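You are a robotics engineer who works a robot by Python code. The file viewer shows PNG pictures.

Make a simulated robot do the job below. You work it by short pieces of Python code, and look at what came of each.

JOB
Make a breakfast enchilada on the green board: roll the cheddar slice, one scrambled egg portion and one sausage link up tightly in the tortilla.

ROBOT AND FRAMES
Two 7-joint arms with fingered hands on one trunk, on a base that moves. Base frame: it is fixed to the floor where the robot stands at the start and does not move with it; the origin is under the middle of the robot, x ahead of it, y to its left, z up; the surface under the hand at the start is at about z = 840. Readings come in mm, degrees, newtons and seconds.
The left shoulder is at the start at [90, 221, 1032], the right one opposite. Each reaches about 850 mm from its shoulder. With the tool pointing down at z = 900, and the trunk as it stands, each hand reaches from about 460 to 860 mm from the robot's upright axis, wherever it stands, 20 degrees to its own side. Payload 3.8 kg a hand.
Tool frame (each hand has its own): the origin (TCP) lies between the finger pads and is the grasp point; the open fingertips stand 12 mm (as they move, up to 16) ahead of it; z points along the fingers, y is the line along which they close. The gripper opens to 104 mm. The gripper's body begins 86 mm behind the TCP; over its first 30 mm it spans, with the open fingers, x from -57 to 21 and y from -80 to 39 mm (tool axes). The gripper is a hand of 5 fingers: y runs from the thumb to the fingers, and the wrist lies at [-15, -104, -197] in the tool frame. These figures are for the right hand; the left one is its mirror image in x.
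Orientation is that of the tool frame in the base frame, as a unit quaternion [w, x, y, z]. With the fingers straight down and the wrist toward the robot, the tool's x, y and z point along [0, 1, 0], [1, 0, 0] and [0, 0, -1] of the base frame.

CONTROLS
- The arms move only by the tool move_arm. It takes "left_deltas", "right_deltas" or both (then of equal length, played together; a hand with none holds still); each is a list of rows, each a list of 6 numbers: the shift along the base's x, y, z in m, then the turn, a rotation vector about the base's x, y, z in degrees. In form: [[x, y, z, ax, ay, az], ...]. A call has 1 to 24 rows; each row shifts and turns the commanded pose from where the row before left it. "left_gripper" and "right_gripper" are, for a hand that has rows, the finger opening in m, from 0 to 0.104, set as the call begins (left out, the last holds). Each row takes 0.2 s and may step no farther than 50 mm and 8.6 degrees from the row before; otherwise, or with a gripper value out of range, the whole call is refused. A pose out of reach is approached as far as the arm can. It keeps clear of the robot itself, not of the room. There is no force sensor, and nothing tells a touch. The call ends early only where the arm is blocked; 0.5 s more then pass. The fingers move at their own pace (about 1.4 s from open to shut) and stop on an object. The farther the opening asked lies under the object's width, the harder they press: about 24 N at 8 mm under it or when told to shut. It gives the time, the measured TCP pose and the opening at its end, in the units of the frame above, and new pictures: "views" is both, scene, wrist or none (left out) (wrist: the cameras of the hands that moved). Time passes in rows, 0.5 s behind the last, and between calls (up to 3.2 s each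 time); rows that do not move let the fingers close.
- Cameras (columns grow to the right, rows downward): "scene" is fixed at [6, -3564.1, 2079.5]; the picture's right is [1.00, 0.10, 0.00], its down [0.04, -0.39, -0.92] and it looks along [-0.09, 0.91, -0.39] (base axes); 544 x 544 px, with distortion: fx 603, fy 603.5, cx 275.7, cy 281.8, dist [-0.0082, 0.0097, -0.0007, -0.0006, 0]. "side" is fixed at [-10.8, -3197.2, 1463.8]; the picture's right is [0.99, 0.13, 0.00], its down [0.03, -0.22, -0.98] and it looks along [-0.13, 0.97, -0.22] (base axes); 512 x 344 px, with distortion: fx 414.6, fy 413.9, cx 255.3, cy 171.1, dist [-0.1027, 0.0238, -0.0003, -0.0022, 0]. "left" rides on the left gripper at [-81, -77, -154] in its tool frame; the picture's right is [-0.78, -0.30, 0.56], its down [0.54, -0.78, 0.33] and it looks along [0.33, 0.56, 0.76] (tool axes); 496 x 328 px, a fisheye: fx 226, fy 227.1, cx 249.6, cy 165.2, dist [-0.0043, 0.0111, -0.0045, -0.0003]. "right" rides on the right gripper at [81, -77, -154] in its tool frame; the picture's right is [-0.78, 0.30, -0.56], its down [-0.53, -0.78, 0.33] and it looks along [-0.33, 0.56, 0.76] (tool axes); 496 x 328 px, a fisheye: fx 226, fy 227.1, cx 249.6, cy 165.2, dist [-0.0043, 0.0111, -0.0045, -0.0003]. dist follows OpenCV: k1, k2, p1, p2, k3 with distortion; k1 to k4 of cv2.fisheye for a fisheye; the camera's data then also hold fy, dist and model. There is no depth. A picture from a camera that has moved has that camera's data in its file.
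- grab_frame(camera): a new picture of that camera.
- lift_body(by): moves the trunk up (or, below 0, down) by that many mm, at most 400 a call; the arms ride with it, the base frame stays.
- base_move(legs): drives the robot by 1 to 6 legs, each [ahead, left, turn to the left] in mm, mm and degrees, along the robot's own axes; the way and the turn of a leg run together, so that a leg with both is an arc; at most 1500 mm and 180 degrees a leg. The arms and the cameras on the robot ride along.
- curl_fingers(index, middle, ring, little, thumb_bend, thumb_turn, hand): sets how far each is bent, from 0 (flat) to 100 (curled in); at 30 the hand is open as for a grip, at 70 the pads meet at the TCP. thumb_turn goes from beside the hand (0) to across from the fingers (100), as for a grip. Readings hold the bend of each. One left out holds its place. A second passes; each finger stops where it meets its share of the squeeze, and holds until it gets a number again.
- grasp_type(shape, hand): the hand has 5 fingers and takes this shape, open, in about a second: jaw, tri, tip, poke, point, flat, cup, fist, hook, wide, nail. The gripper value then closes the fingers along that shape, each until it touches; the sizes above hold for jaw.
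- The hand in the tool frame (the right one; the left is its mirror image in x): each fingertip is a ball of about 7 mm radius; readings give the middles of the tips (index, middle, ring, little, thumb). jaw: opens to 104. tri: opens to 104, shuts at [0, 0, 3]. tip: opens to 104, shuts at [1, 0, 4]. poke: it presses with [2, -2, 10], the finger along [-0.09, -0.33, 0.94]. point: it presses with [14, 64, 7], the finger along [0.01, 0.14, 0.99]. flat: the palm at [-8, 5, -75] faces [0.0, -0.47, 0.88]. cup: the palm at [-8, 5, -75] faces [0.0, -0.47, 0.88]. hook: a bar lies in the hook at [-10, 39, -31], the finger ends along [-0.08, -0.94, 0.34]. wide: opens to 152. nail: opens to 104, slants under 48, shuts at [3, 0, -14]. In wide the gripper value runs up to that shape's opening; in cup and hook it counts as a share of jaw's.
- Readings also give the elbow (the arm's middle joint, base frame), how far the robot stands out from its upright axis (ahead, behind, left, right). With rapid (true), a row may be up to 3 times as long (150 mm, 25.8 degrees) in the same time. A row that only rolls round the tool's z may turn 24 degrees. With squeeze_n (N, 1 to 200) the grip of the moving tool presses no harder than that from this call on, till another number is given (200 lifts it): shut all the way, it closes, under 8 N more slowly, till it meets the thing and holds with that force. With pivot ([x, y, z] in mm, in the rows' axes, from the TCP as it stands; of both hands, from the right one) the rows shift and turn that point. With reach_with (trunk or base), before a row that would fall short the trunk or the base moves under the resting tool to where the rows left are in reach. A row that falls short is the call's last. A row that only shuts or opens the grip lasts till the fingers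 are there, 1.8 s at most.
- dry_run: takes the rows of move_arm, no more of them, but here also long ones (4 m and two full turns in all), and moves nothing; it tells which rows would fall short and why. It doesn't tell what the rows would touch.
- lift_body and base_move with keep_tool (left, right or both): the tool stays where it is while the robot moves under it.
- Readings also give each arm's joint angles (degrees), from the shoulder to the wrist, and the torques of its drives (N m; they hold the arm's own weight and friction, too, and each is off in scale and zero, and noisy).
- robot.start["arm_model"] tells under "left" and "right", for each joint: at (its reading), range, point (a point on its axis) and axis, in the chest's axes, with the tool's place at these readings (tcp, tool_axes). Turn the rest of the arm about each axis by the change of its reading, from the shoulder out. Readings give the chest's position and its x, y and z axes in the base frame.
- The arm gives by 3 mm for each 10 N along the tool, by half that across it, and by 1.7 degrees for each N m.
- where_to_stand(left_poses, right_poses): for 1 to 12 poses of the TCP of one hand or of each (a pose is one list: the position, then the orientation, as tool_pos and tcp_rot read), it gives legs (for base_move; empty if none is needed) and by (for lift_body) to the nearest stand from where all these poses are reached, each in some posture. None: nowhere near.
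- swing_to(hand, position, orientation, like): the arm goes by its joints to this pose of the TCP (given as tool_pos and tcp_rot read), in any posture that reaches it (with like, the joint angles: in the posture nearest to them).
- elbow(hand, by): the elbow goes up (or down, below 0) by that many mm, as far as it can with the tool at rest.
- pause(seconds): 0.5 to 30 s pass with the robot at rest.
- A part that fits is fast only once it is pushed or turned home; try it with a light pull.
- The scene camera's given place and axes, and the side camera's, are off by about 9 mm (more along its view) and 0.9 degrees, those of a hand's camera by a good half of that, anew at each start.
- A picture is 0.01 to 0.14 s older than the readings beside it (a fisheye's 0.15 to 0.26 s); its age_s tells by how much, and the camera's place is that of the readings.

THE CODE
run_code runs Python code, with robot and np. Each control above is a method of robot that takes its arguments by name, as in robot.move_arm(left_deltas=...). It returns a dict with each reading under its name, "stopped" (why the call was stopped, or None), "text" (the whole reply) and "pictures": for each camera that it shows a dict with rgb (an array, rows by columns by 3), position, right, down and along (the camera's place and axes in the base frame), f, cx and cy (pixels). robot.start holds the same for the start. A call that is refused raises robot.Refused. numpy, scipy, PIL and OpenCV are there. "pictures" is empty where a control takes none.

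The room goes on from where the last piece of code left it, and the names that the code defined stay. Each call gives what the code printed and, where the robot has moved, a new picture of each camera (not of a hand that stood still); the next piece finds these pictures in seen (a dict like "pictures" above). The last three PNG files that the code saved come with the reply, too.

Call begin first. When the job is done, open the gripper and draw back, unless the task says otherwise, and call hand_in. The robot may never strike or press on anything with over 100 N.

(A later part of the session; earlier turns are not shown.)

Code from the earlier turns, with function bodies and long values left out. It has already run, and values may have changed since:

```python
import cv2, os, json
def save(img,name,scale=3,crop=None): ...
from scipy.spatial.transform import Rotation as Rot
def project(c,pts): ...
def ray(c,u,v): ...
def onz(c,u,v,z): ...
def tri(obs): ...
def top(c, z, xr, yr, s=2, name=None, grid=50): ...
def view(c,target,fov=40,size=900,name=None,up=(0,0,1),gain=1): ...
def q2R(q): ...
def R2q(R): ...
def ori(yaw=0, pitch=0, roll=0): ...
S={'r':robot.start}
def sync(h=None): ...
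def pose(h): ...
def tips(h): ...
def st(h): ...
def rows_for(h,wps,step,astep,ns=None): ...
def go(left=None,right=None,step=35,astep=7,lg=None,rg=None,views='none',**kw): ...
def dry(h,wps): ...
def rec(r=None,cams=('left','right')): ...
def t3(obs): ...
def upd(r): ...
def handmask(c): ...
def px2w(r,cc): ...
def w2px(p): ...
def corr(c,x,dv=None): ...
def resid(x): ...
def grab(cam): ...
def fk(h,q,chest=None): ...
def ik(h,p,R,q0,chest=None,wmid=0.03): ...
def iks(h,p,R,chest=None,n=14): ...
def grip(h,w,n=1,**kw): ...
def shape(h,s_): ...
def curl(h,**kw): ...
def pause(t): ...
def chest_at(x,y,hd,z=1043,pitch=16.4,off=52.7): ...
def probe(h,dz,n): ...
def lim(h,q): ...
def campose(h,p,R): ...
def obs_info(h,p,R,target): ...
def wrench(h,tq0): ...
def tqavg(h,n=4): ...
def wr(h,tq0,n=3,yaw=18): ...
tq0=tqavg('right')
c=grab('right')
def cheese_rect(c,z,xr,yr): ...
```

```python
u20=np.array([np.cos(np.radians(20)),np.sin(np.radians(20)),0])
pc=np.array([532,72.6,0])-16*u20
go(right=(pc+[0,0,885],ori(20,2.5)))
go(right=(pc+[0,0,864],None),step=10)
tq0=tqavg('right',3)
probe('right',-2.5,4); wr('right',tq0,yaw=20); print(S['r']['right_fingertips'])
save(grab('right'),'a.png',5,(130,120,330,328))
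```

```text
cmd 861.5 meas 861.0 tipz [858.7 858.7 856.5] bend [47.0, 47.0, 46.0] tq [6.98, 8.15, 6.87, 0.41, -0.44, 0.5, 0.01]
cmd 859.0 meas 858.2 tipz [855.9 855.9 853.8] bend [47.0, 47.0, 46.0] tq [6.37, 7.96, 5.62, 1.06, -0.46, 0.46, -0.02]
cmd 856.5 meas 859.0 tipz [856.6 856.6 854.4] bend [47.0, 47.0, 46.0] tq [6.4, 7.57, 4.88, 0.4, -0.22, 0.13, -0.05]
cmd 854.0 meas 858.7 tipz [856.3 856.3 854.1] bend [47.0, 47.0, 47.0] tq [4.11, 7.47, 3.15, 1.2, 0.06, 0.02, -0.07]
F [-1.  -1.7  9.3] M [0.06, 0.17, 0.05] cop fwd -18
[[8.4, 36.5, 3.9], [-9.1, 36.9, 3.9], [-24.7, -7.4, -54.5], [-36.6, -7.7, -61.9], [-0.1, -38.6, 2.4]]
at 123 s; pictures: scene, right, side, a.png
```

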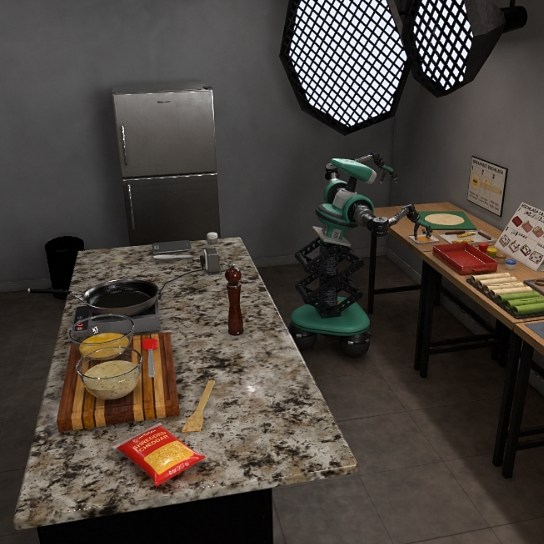

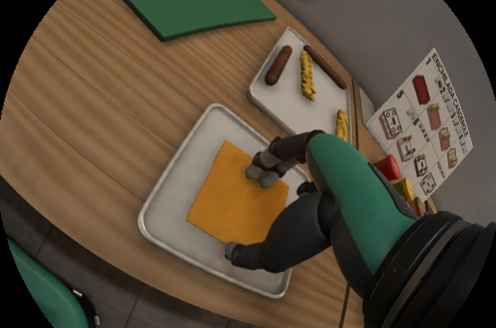

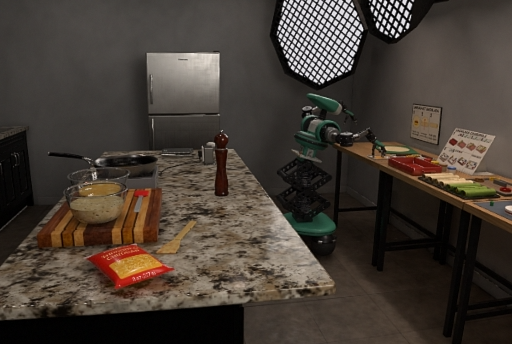

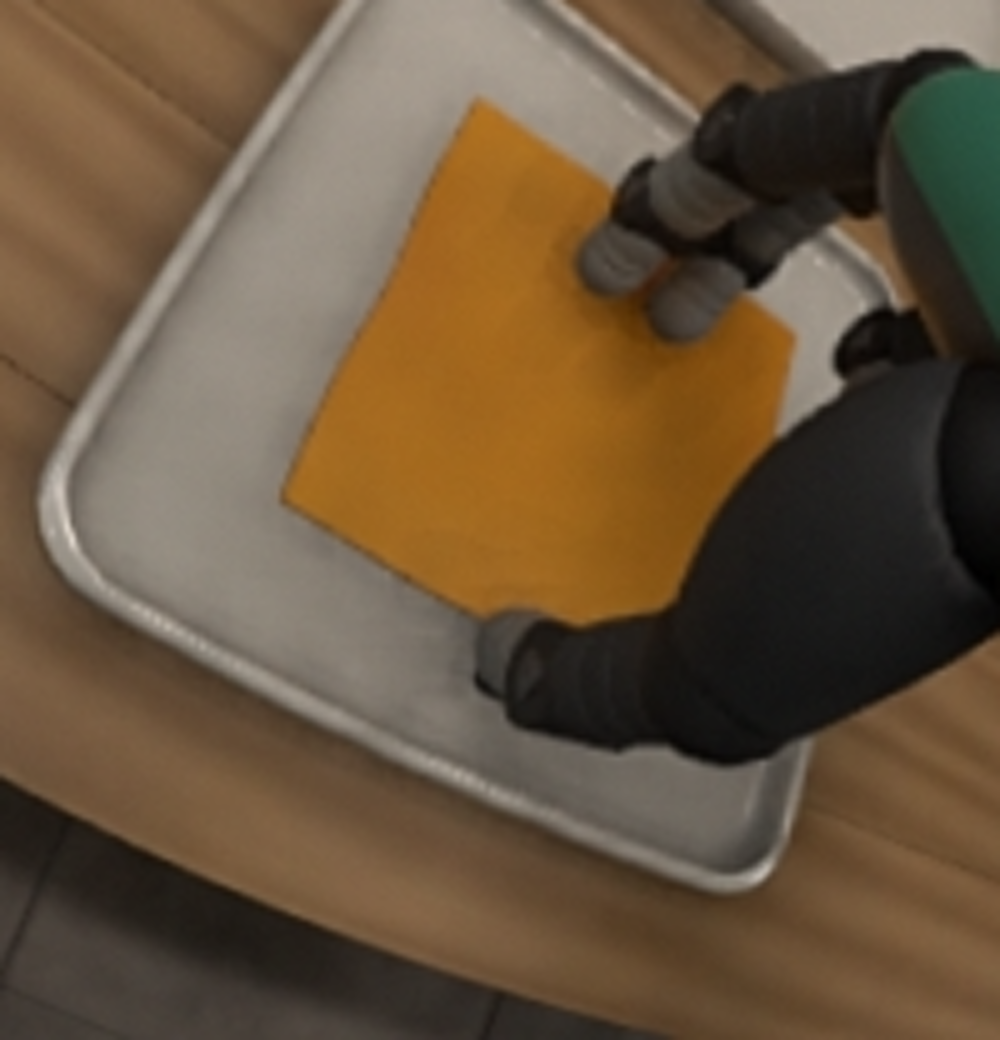

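```python
go(right=(pc+[0,0,854],ori(20,0.8))); wr('right',tq0,yaw=20); print(tips('right')[[0,1,4]])
grip('right',35); st('right'); print(S['r']['right_fingertips']); wr('right',tq0,yaw=20)
save(grab('right'),'a.png',5,(130,120,330,328))
```

```text
F [-1.1 -0.1  7.8] M [0.01, -0.12, -0.01] cop fwd 17
[[550.1  88.  855.2]
 [555.9  71.3 854.4]
 [482.7  53.4 853.3]]
right pos [519.6  69.7 856. ] err [2.6 2.6 2. ] rerr [ 0.2 -0.4 -0. ] w 36.0 bend [56.0, 62.0, 98.0, 100.0, 60.0, 100.0]
[[8.2, 25.4, 3.8], [-8.8, 19.9, 0.3], [-24.7, -6.4, -59.6], [-35.8, -8.1, -65.8], [1.1, -12.9, -0.9]]
F [ 1.1 -0.9  7.2] M [0.05, -0.11, -0.02] cop fwd 13
at 128 s; pictures: scene, right, side, a.png
```

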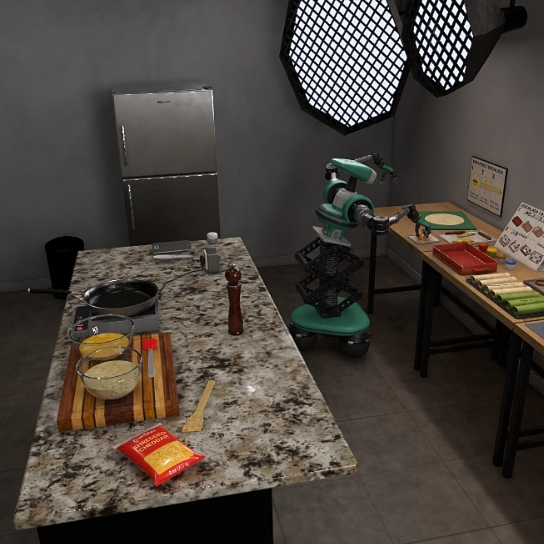

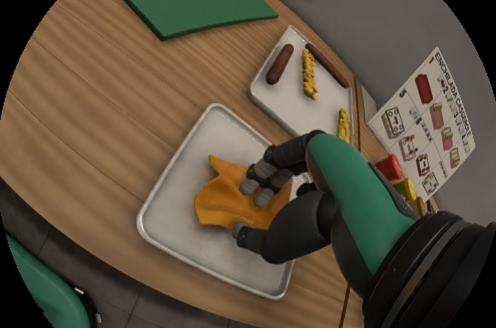

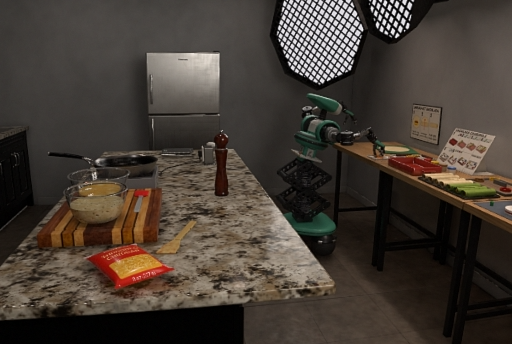

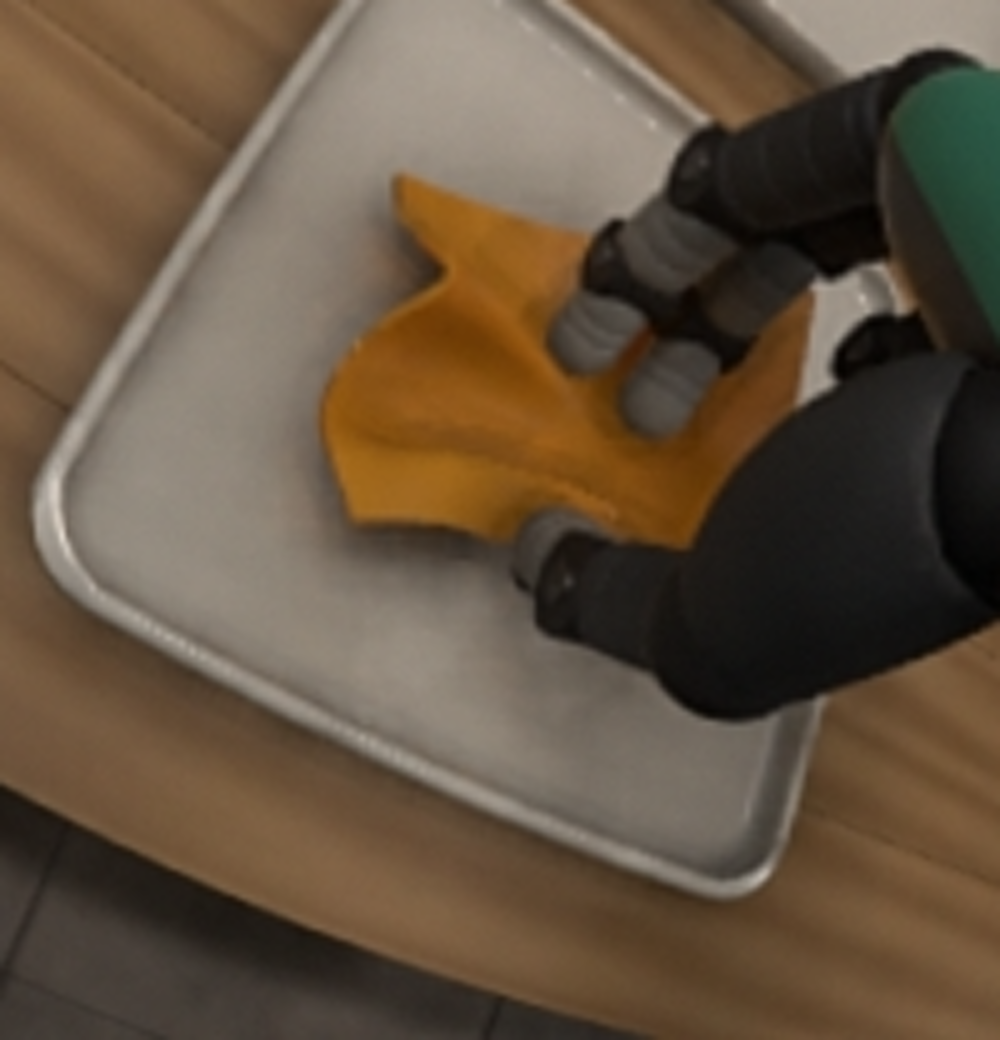

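```python
grip('right',3,squeeze_n=8); st('right'); print(S['r']['right_fingertips'])
save(grab('right'),'a.png',4,(130,120,330,328))
go(right=(pc+[0,0,862],None),step=4); st('right'); print(S['r']['right_fingertips'])
go(right=(pc+[0,0,885],None),step=8); st('right'); print(S['r']['right_fingertips'])
save(grab('right'),'b.png',4,(130,120,330,328))
```

```text
right pos [519.5  68.6 858.2] err [2.5 1.5 4.2] rerr [ 0.1 -0.5 -0.2] w 17.3 bend [63.0, 68.0, 99.0, 100.0, 64.0, 100.0]
[[9.2, 15.8, 2.9], [-9.3, 10.7, 2.2], [-24.4, -6.6, -62.2], [-36.1, -7.4, -68.3], [0.1, -9.6, 1.1]]
right pos [517.9  67.6 861.1] err [ 0.9  0.5 -0.9] rerr [-0.1  0.  -0.2] w 12.5 bend [68.0, 70.0, 100.0, 100.0, 65.0, 100.0]
[[8.0, 11.1, 3.2], [-8.8, 8.8, 1.9], [-24.5, -3.8, -63.9], [-37.4, -4.8, -70.5], [0.0, -9.2, 1.1]]
right pos [518.1  66.8 884.6] err [ 1.1 -0.3 -0.4] rerr [-0.1  0.  -0.2] w 7.2 bend [71.0, 70.0, 100.0, 100.0, 67.0, 100.0]
[[8.2, 5.4, 2.2], [-9.5, 7.2, 2.8], [-24.5, -3.8, -63.9], [-37.4, -4.8, -70.5], [0.4, -6.8, 0.6]]
at 131 s; pictures: scene, right, side, a.png, b.png
```

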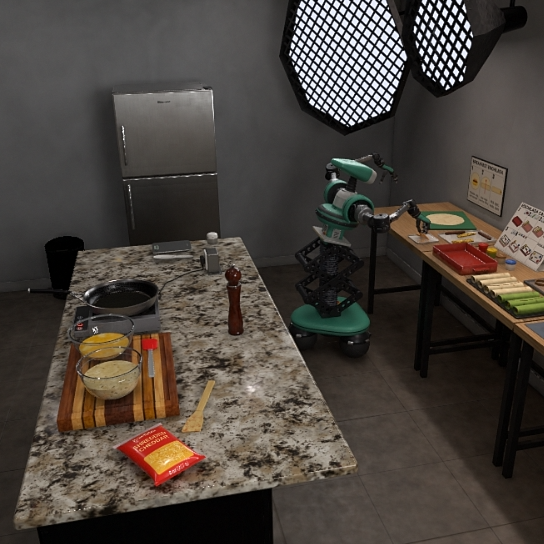

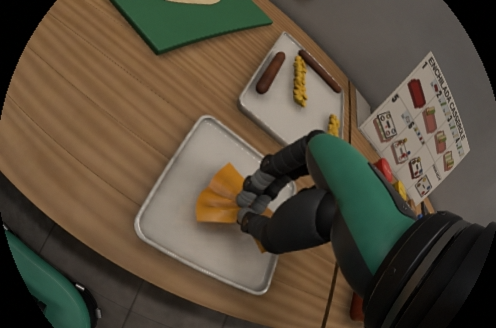

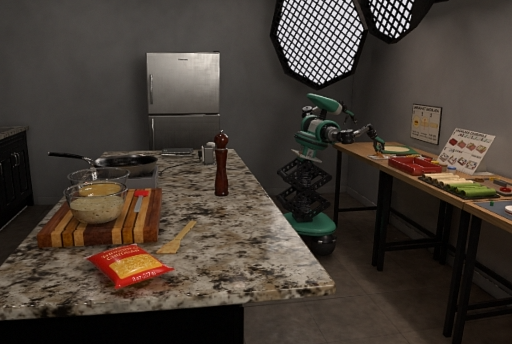

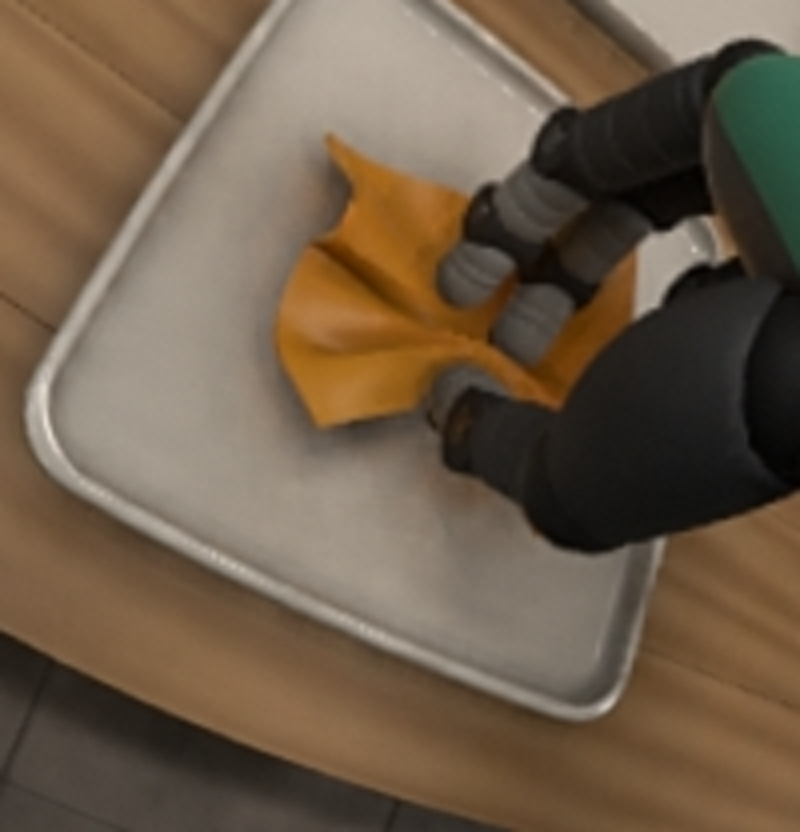

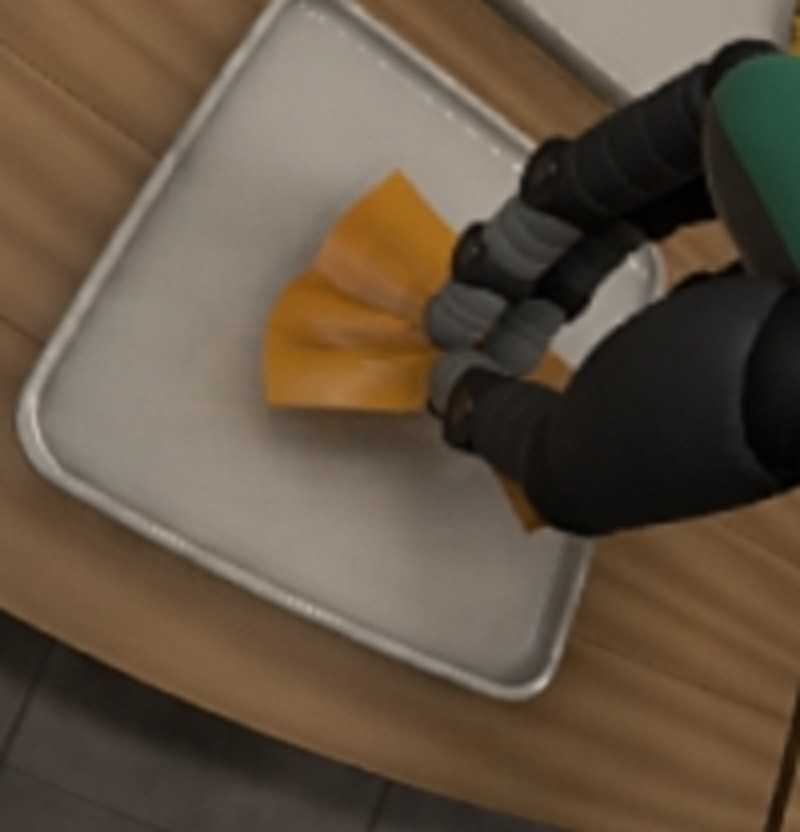

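```python
go(right=(pc+[0,0,960],None),step=15); st('right')
c0=grab('right')
r=upd(robot.base_move(legs=[[140,16,0],[0,0,-6]])); sync(); print(r['robot x, y, heading']); st('right'); st('left')
dry('right',[([674,474,950],ori(2)),([674,474,868],ori(2))])
save(grab('right'),'a.png',3)
```

```text
right pos [518.1  67.5 959.6] err [ 1.1  0.4 -0.4] rerr [-0.1  0.  -0.2] w 6.1 bend [71.0, 70.0, 100.0, 100.0, 67.0, 100.0]
[99.8, 256.5, 11.6]
right pos [630.3  70.5 960.1] err [0. 0. 0.] rerr [0. 0. 0.] w 6.1 bend [71.0, 70.0, 100.0, 100.0, 67.0, 100.0]
left pos [ 548.1  841.3 1019.7] err [0. 0. 0.] rerr [0. 0. 0.] w 103.6 bend [30.0, 30.0, 30.0, 30.0, 30.0, 97.0]
right hand would fall short: row 1, 2 (row 1: joint 2 at its end (1 is at the shoulder); short by 150.0 mm and 4.0 degrees; another posture of the arm reaches the last pose; with reach_with the robot looks for a place from which the rows are in reach)
right fingertips at the last pose, as now bent (base frame): [[679.0, 482.0, 866.0], [682.0, 465.0, 865.0], [671.0, 448.0, 933.0], [670.0, 436.0, 938.0], [668.0, 474.0, 867.0]]
at 136 s; pictures: scene, right, left, side, a.png
```

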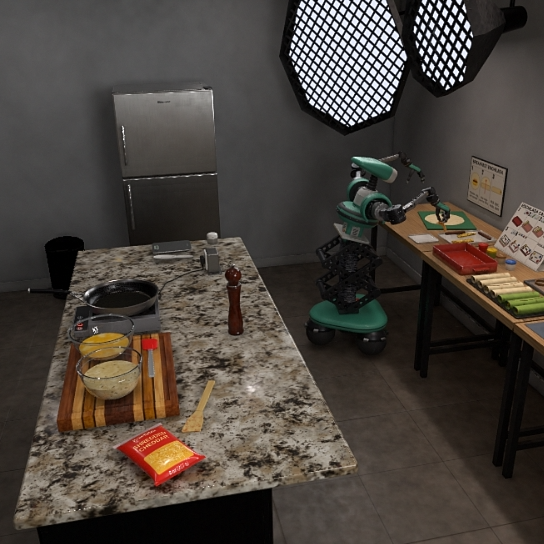

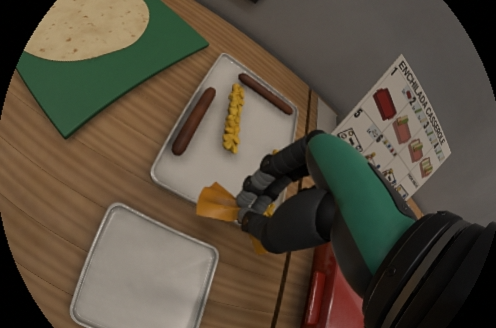

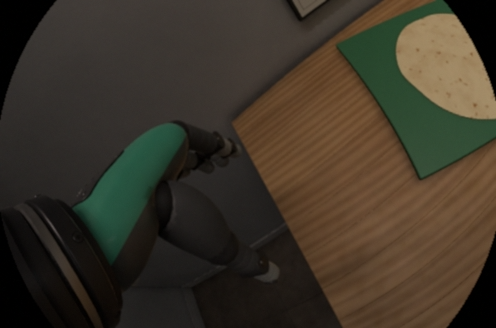

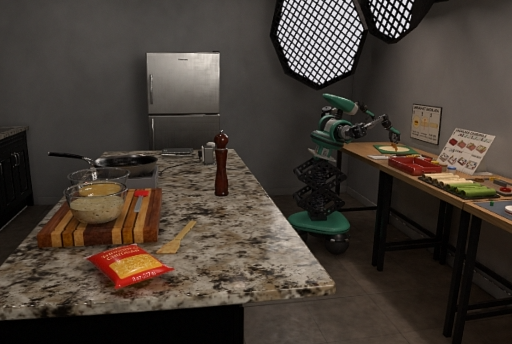

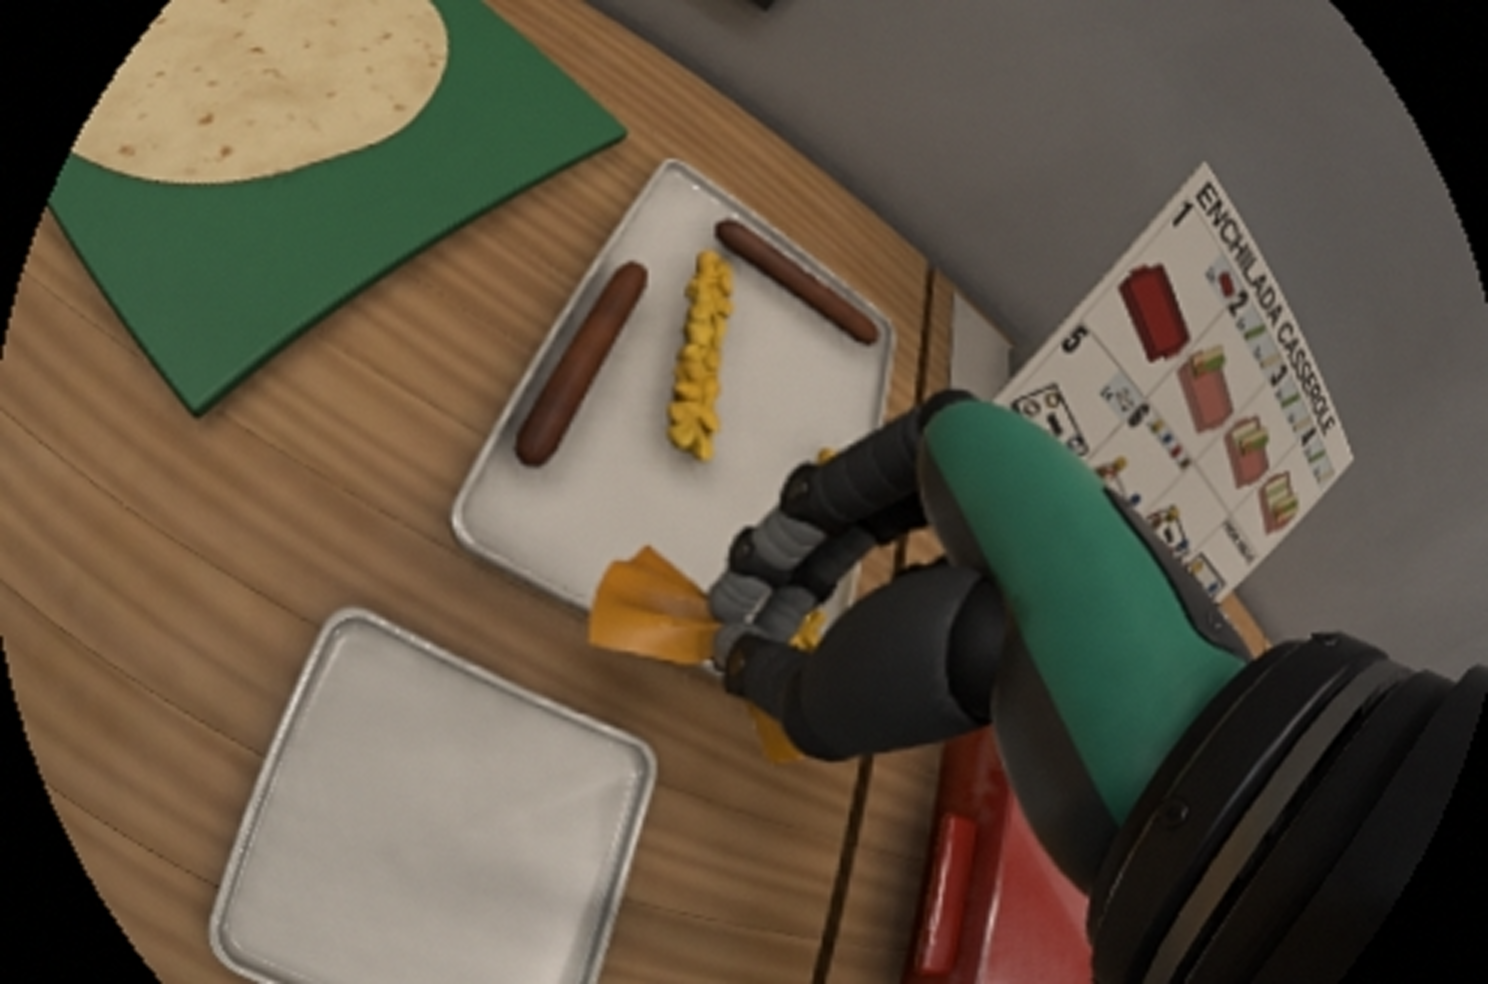

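```python
r=upd(robot.base_move(legs=[[0,0,6],[-10,300,0]])); sync(); print(r['robot x, y, heading']); st('right'); st('left')
dry('right',[([674,474,950],ori(2)),([674,474,868],ori(2))])
```

```text
[-5.2, 535.4, 17.9]
right pos [545.6 408.  959.5] err [0. 0. 0.] rerr [0. 0. 0.] w 6.1 bend [71.0, 70.0, 100.0, 100.0, 67.0, 100.0]
left pos [ 382.4 1164.6 1019.9] err [0. 0. 0.] rerr [0. 0. 0.] w 103.6 bend [30.0, 30.0, 30.0, 30.0, 30.0, 97.0]
every row is in reach
right fingertips at the last pose, as now bent (base frame): [[679.0, 483.0, 866.0], [681.0, 466.0, 865.0], [671.0, 449.0, 933.0], [670.0, 437.0, 938.0], [668.0, 475.0, 867.0]]
at 140 s; pictures: scene, right, left, side
```

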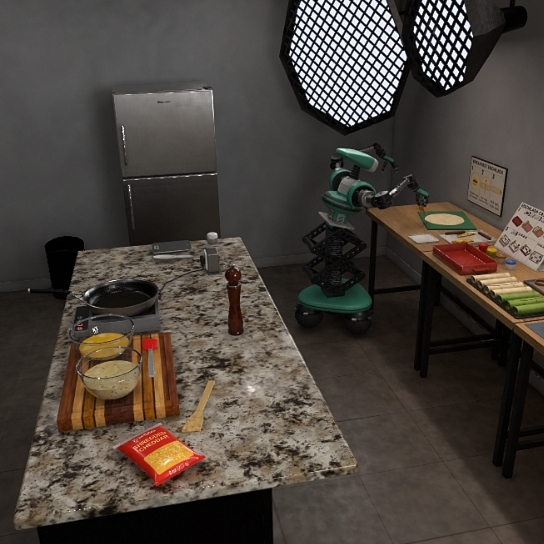

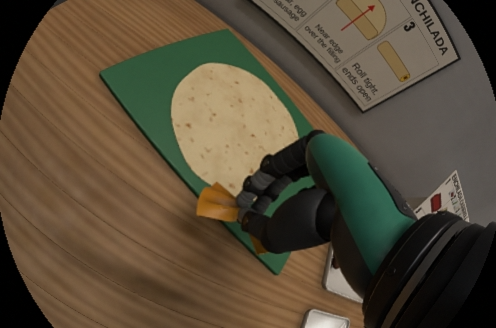

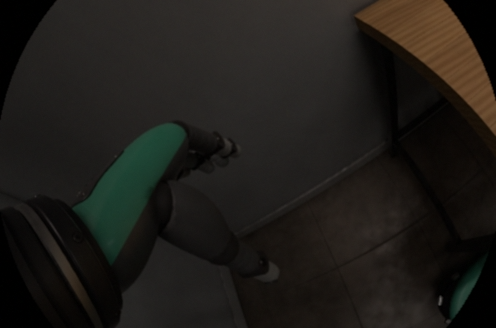

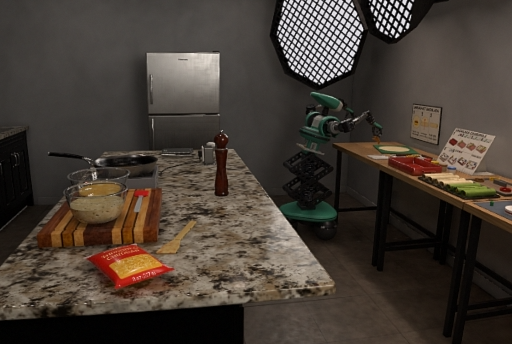

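```python
go(right=([705,475,940],ori(2,0.4)),step=25,astep=4)
go(right=([702,475,893],None),step=12)
a=grab('right')
go(right=([674,474,874],None),step=6)
tq0=tqavg('right',3)
probe('right',-2,3)
save(a,'a.png',4,(100,100,330,328));save(grab('right'),'b.png',4,(100,100,330,328))
```

```text
cmd 872.0 meas 873.2 tipz [871.3 870.5 872. ] bend [71.0, 70.0, 67.0] tq [13.28, 3.53, 6.09, -1.73, -0.41, 0.12, -0.03]
cmd 870.0 meas 871.1 tipz [869.2 868.4 869.9] bend [71.0, 70.0, 67.0] tq [12.38, 4.1, 5.48, -2.07, -0.33, 0.18, -0.06]
cmd 868.0 meas 871.0 tipz [869.1 868.3 869.8] bend [71.0, 70.0, 67.0] tq [11.65, 3.78, 5.67, -1.69, -0.29, 0.19, 0.05]
at 148 s; pictures: scene, right, side, a.png, b.png
```

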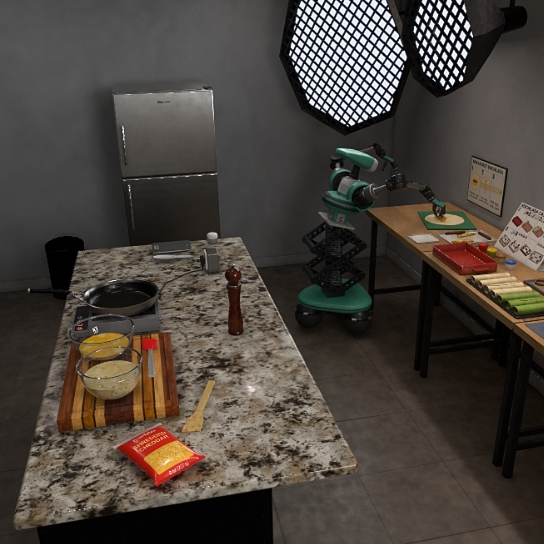

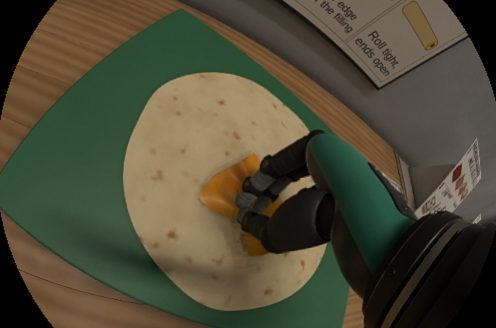

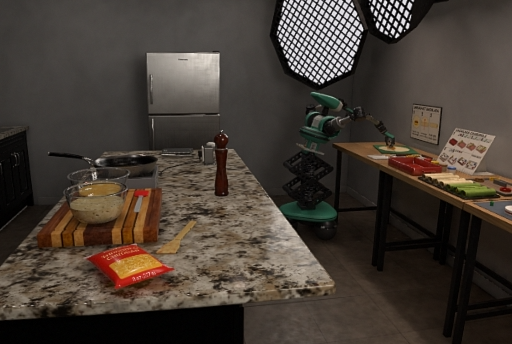

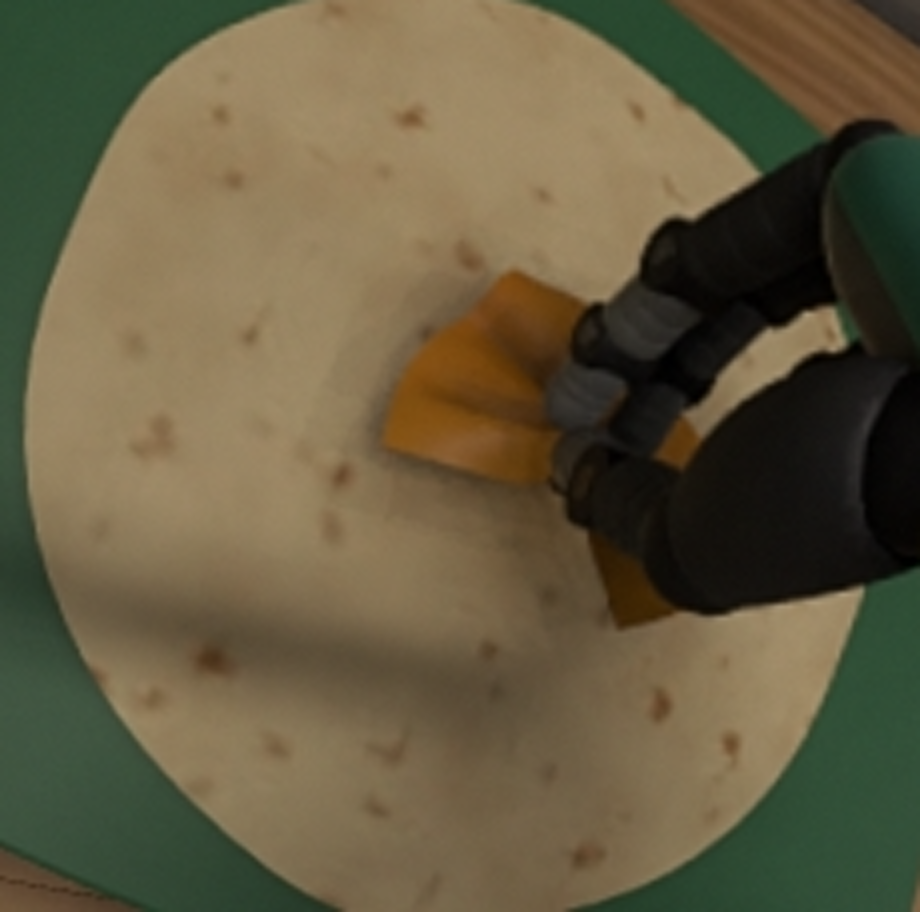

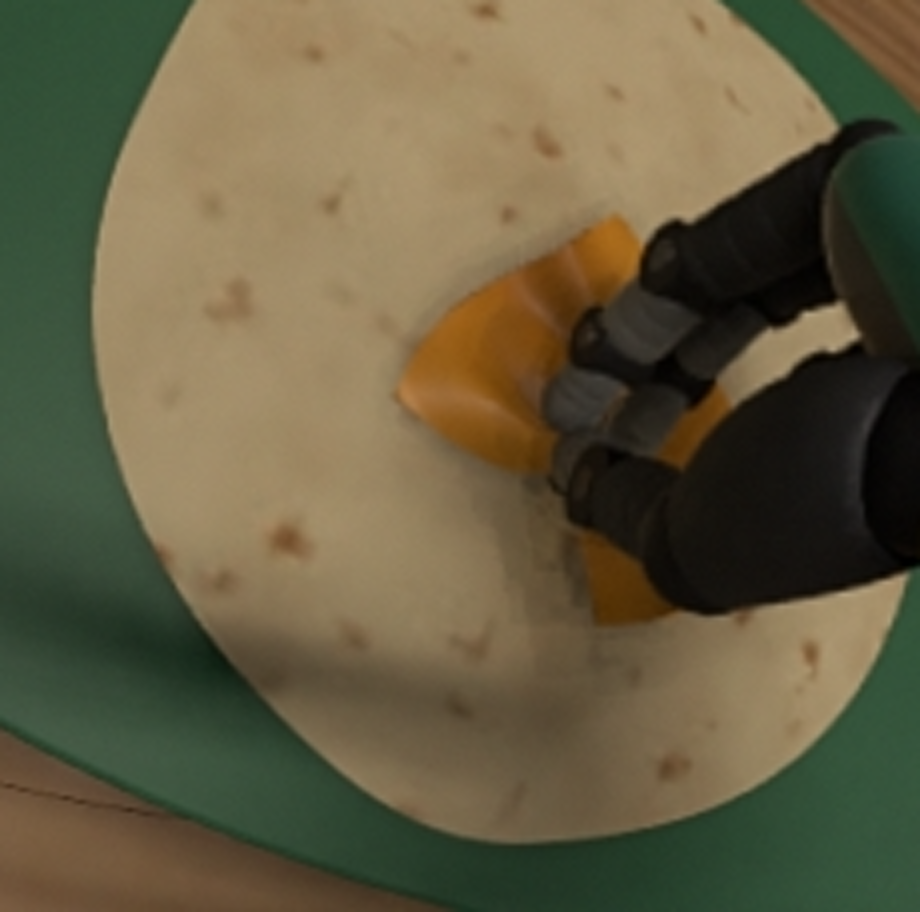

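```python
go(right=([674,474,870.5],None))
grip('right',20); a=grab('right'); st('right')
grip('right',55); st('right'); b=grab('right')
go(right=([674,474,900],None),step=10)
go(right=([660,420,930],None),step=25)
c=grab('right')
save(np.hstack([a['rgb'][100:328,100:330],b['rgb'][100:328,100:330]]),'a.png',3);save(c,'b.png',3);top(c,856,(560,900),(300,650),3,'c.png',25)
```

```text
right pos [674.2 473.6 870. ] err [ 0.2 -0.4 -0.5] rerr [0.2 0.1 0.3] w 19.3 bend [62.0, 62.0, 95.0, 97.0, 63.0, 100.0]
right pos [674.2 473.6 870. ] err [ 0.2 -0.4 -0.5] rerr [0.2 0.1 0.3] w 53.9 bend [49.0, 49.0, 95.0, 96.0, 49.0, 100.0]
at 154 s; pictures: scene, right, side, a.png, b.png, c.png
```

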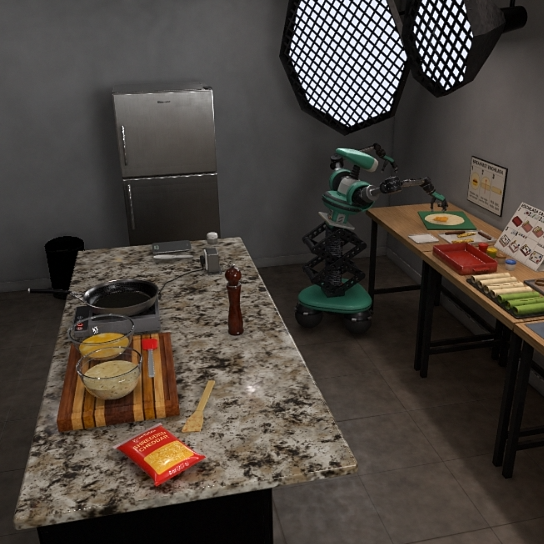

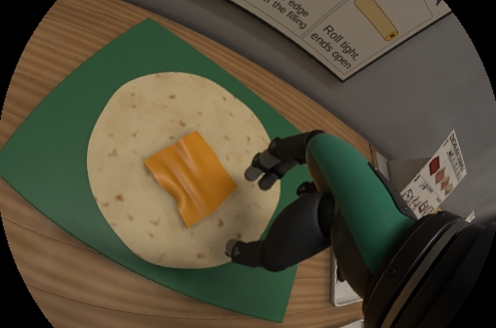

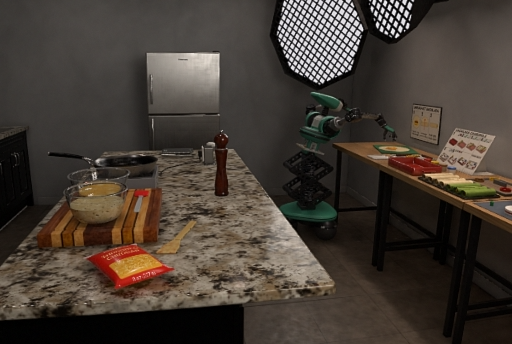

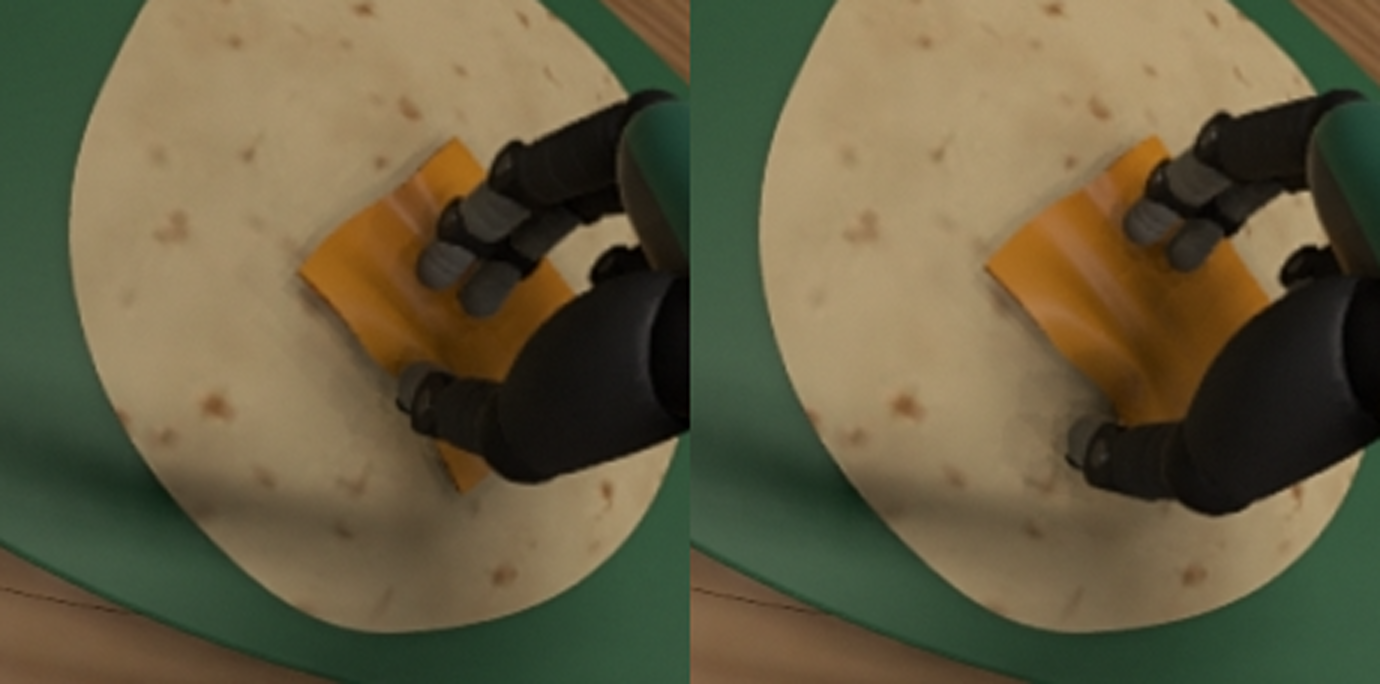

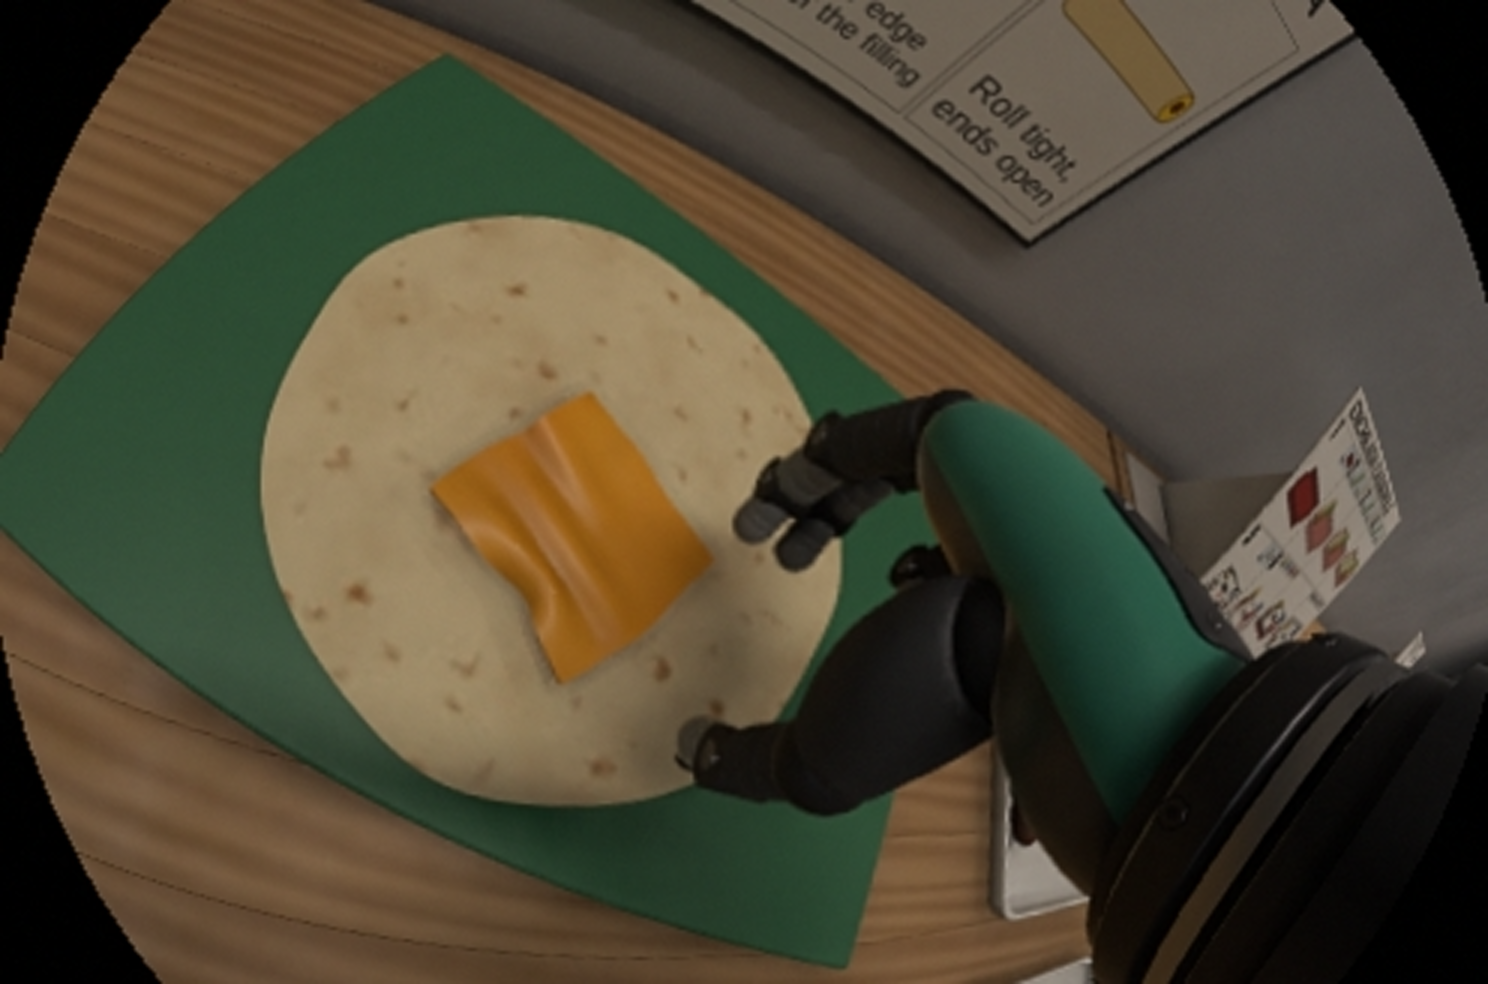

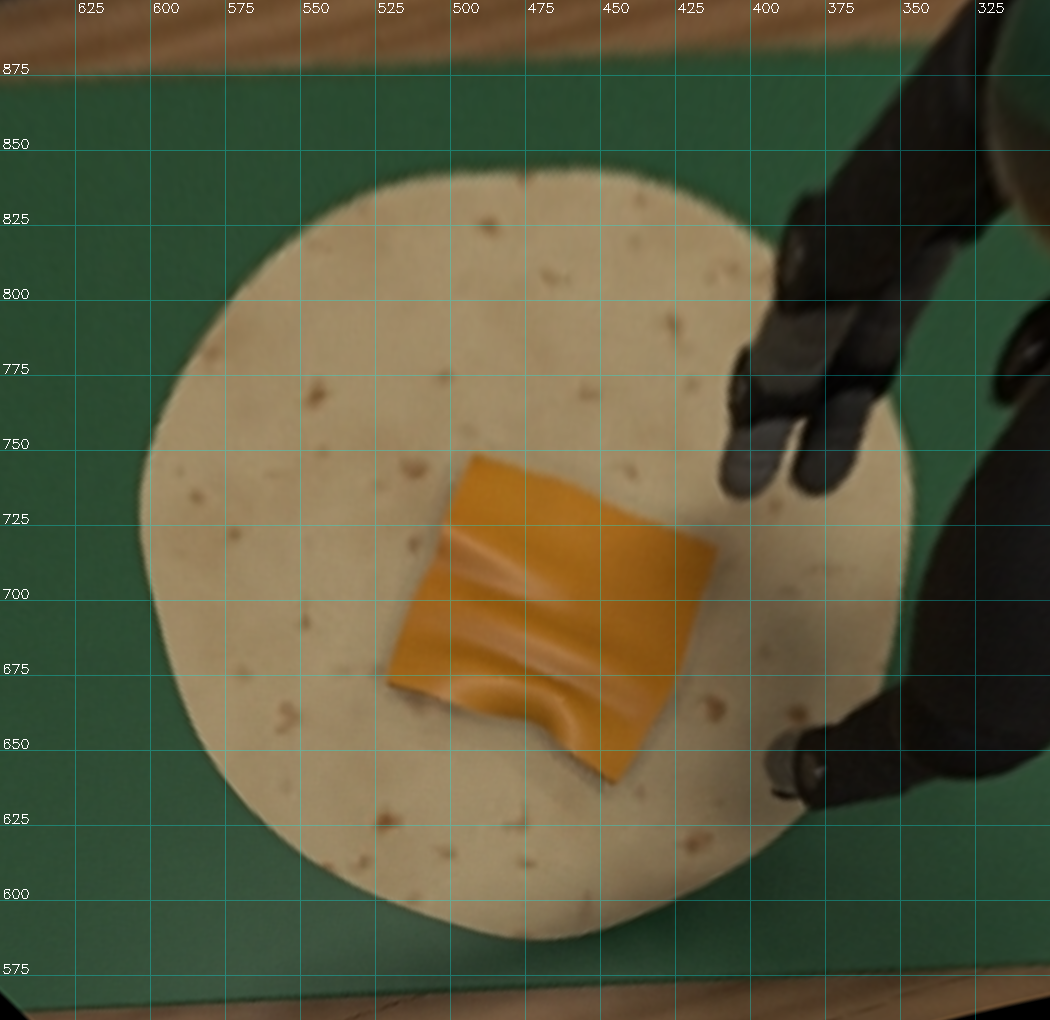

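```python
grip('right',40)
go(right=([695,467,895],ori(-12,0.4)))
go(right=([695,467,876],None),step=8)
tq0=tqavg('right',3)
probe('right',-2,5); wr('right',tq0,yaw=-12)
save(grab('right'),'a.png',4,(100,100,330,328))
```

```text
cmd 874.0 meas 875.6 tipz [871.6 871.5 872.3] bend [54.0, 54.0, 54.0] tq [14.67, 3.03, 6.07, -1.95, -0.74, 0.03, -0.03]
cmd 872.0 meas 872.9 tipz [868.9 868.8 869.4] bend [54.0, 54.0, 54.0] tq [15.91, 2.17, 6.34, -2.3, -0.63, 0.03, -0.07]
cmd 870.0 meas 870.6 tipz [866.6 866.5 867.1] bend [54.0, 54.0, 54.0] tq [14.63, 3.01, 5.55, -1.98, -0.68, 0.04, 0.02]
cmd 868.0 meas 869.5 tipz [865.5 865.4 866. ] bend [54.0, 54.0, 53.0] tq [14.44, 3.61, 6.15, -2.36, -0.62, 0.02, 0.02]
cmd 866.0 meas 867.1 tipz [863.1 862.7 863.6] bend [54.0, 54.0, 53.0] tq [14.89, 2.96, 5.9, -1.99, -0.59, -0.02, -0.06]
F [0.1 0.3 1.4] M [-0.01, 0.06, -0.03] cop fwd -45
at 163 s; pictures: scene, right, side, a.png
```

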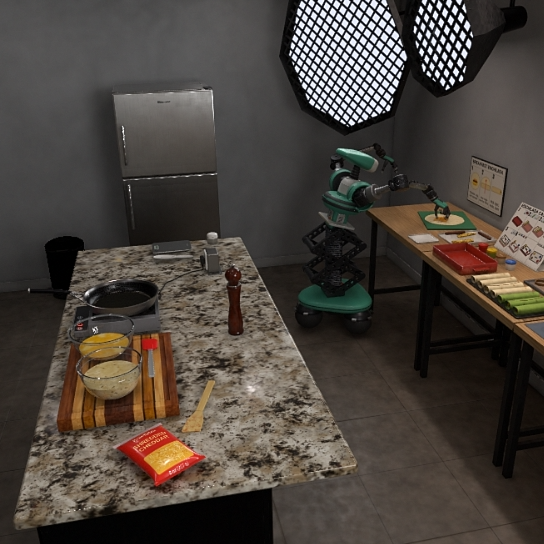

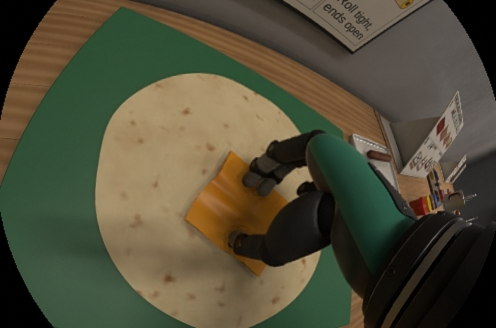

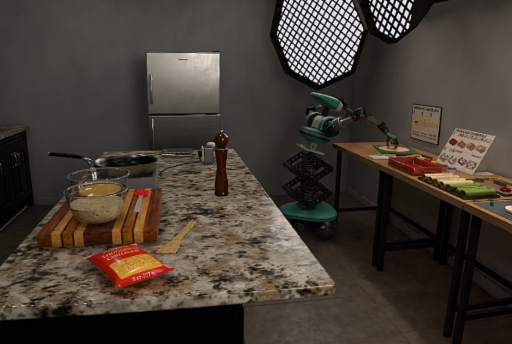

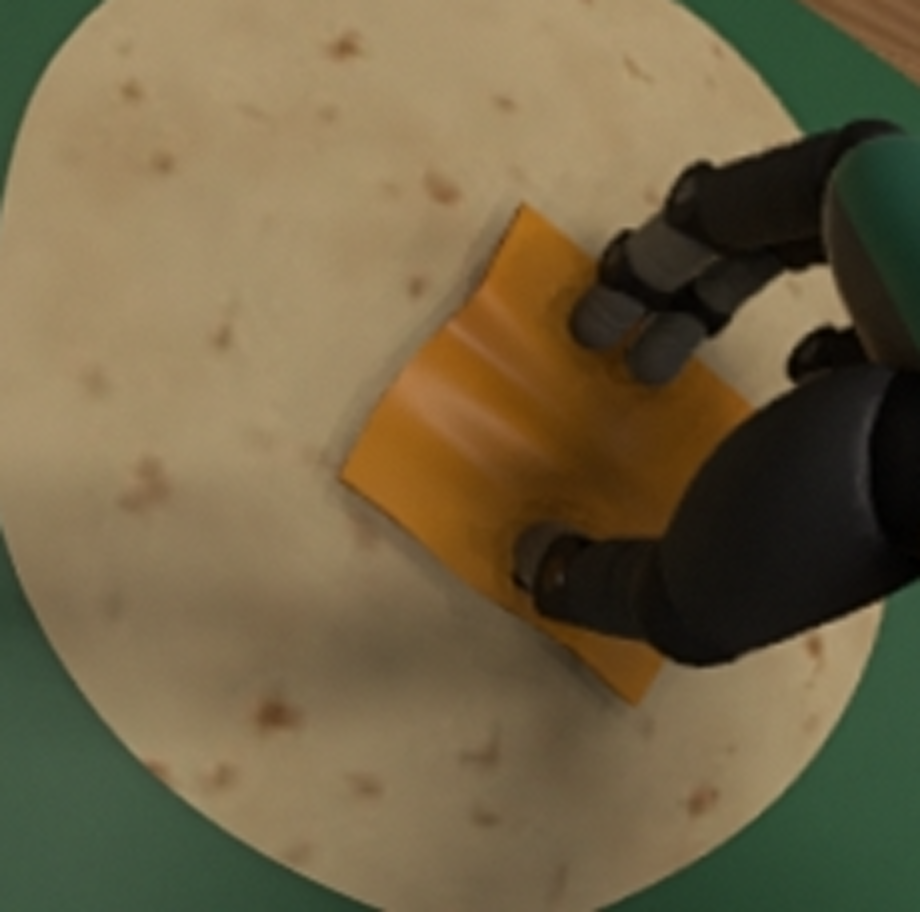

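```python
go(right=([695,467,864.5],ori(-12,0.1))); wr('right',tq0,yaw=-12)
go(right=([692,473,864.5],ori(10,0.1)),astep=3); st('right')
go(right=([692,473,900],None),step=10)
go(right=([660,410,930],ori(2)),step=25)
c=grab('right')
top(c,853,(560,900),(300,650),3,'c.png',25)
```

```text
F [-0.1 -0.   2.7] M [0.03, 0.07, 0.01] cop fwd -26
right pos [691.7 472.9 867.4] err [-0.3 -0.1  2.9] rerr [ 0.4 -0.3 -0.5] w 38.4 bend [54.0, 55.0, 95.0, 96.0, 54.0, 100.0]
at 170 s; pictures: scene, right, side, c.png
```

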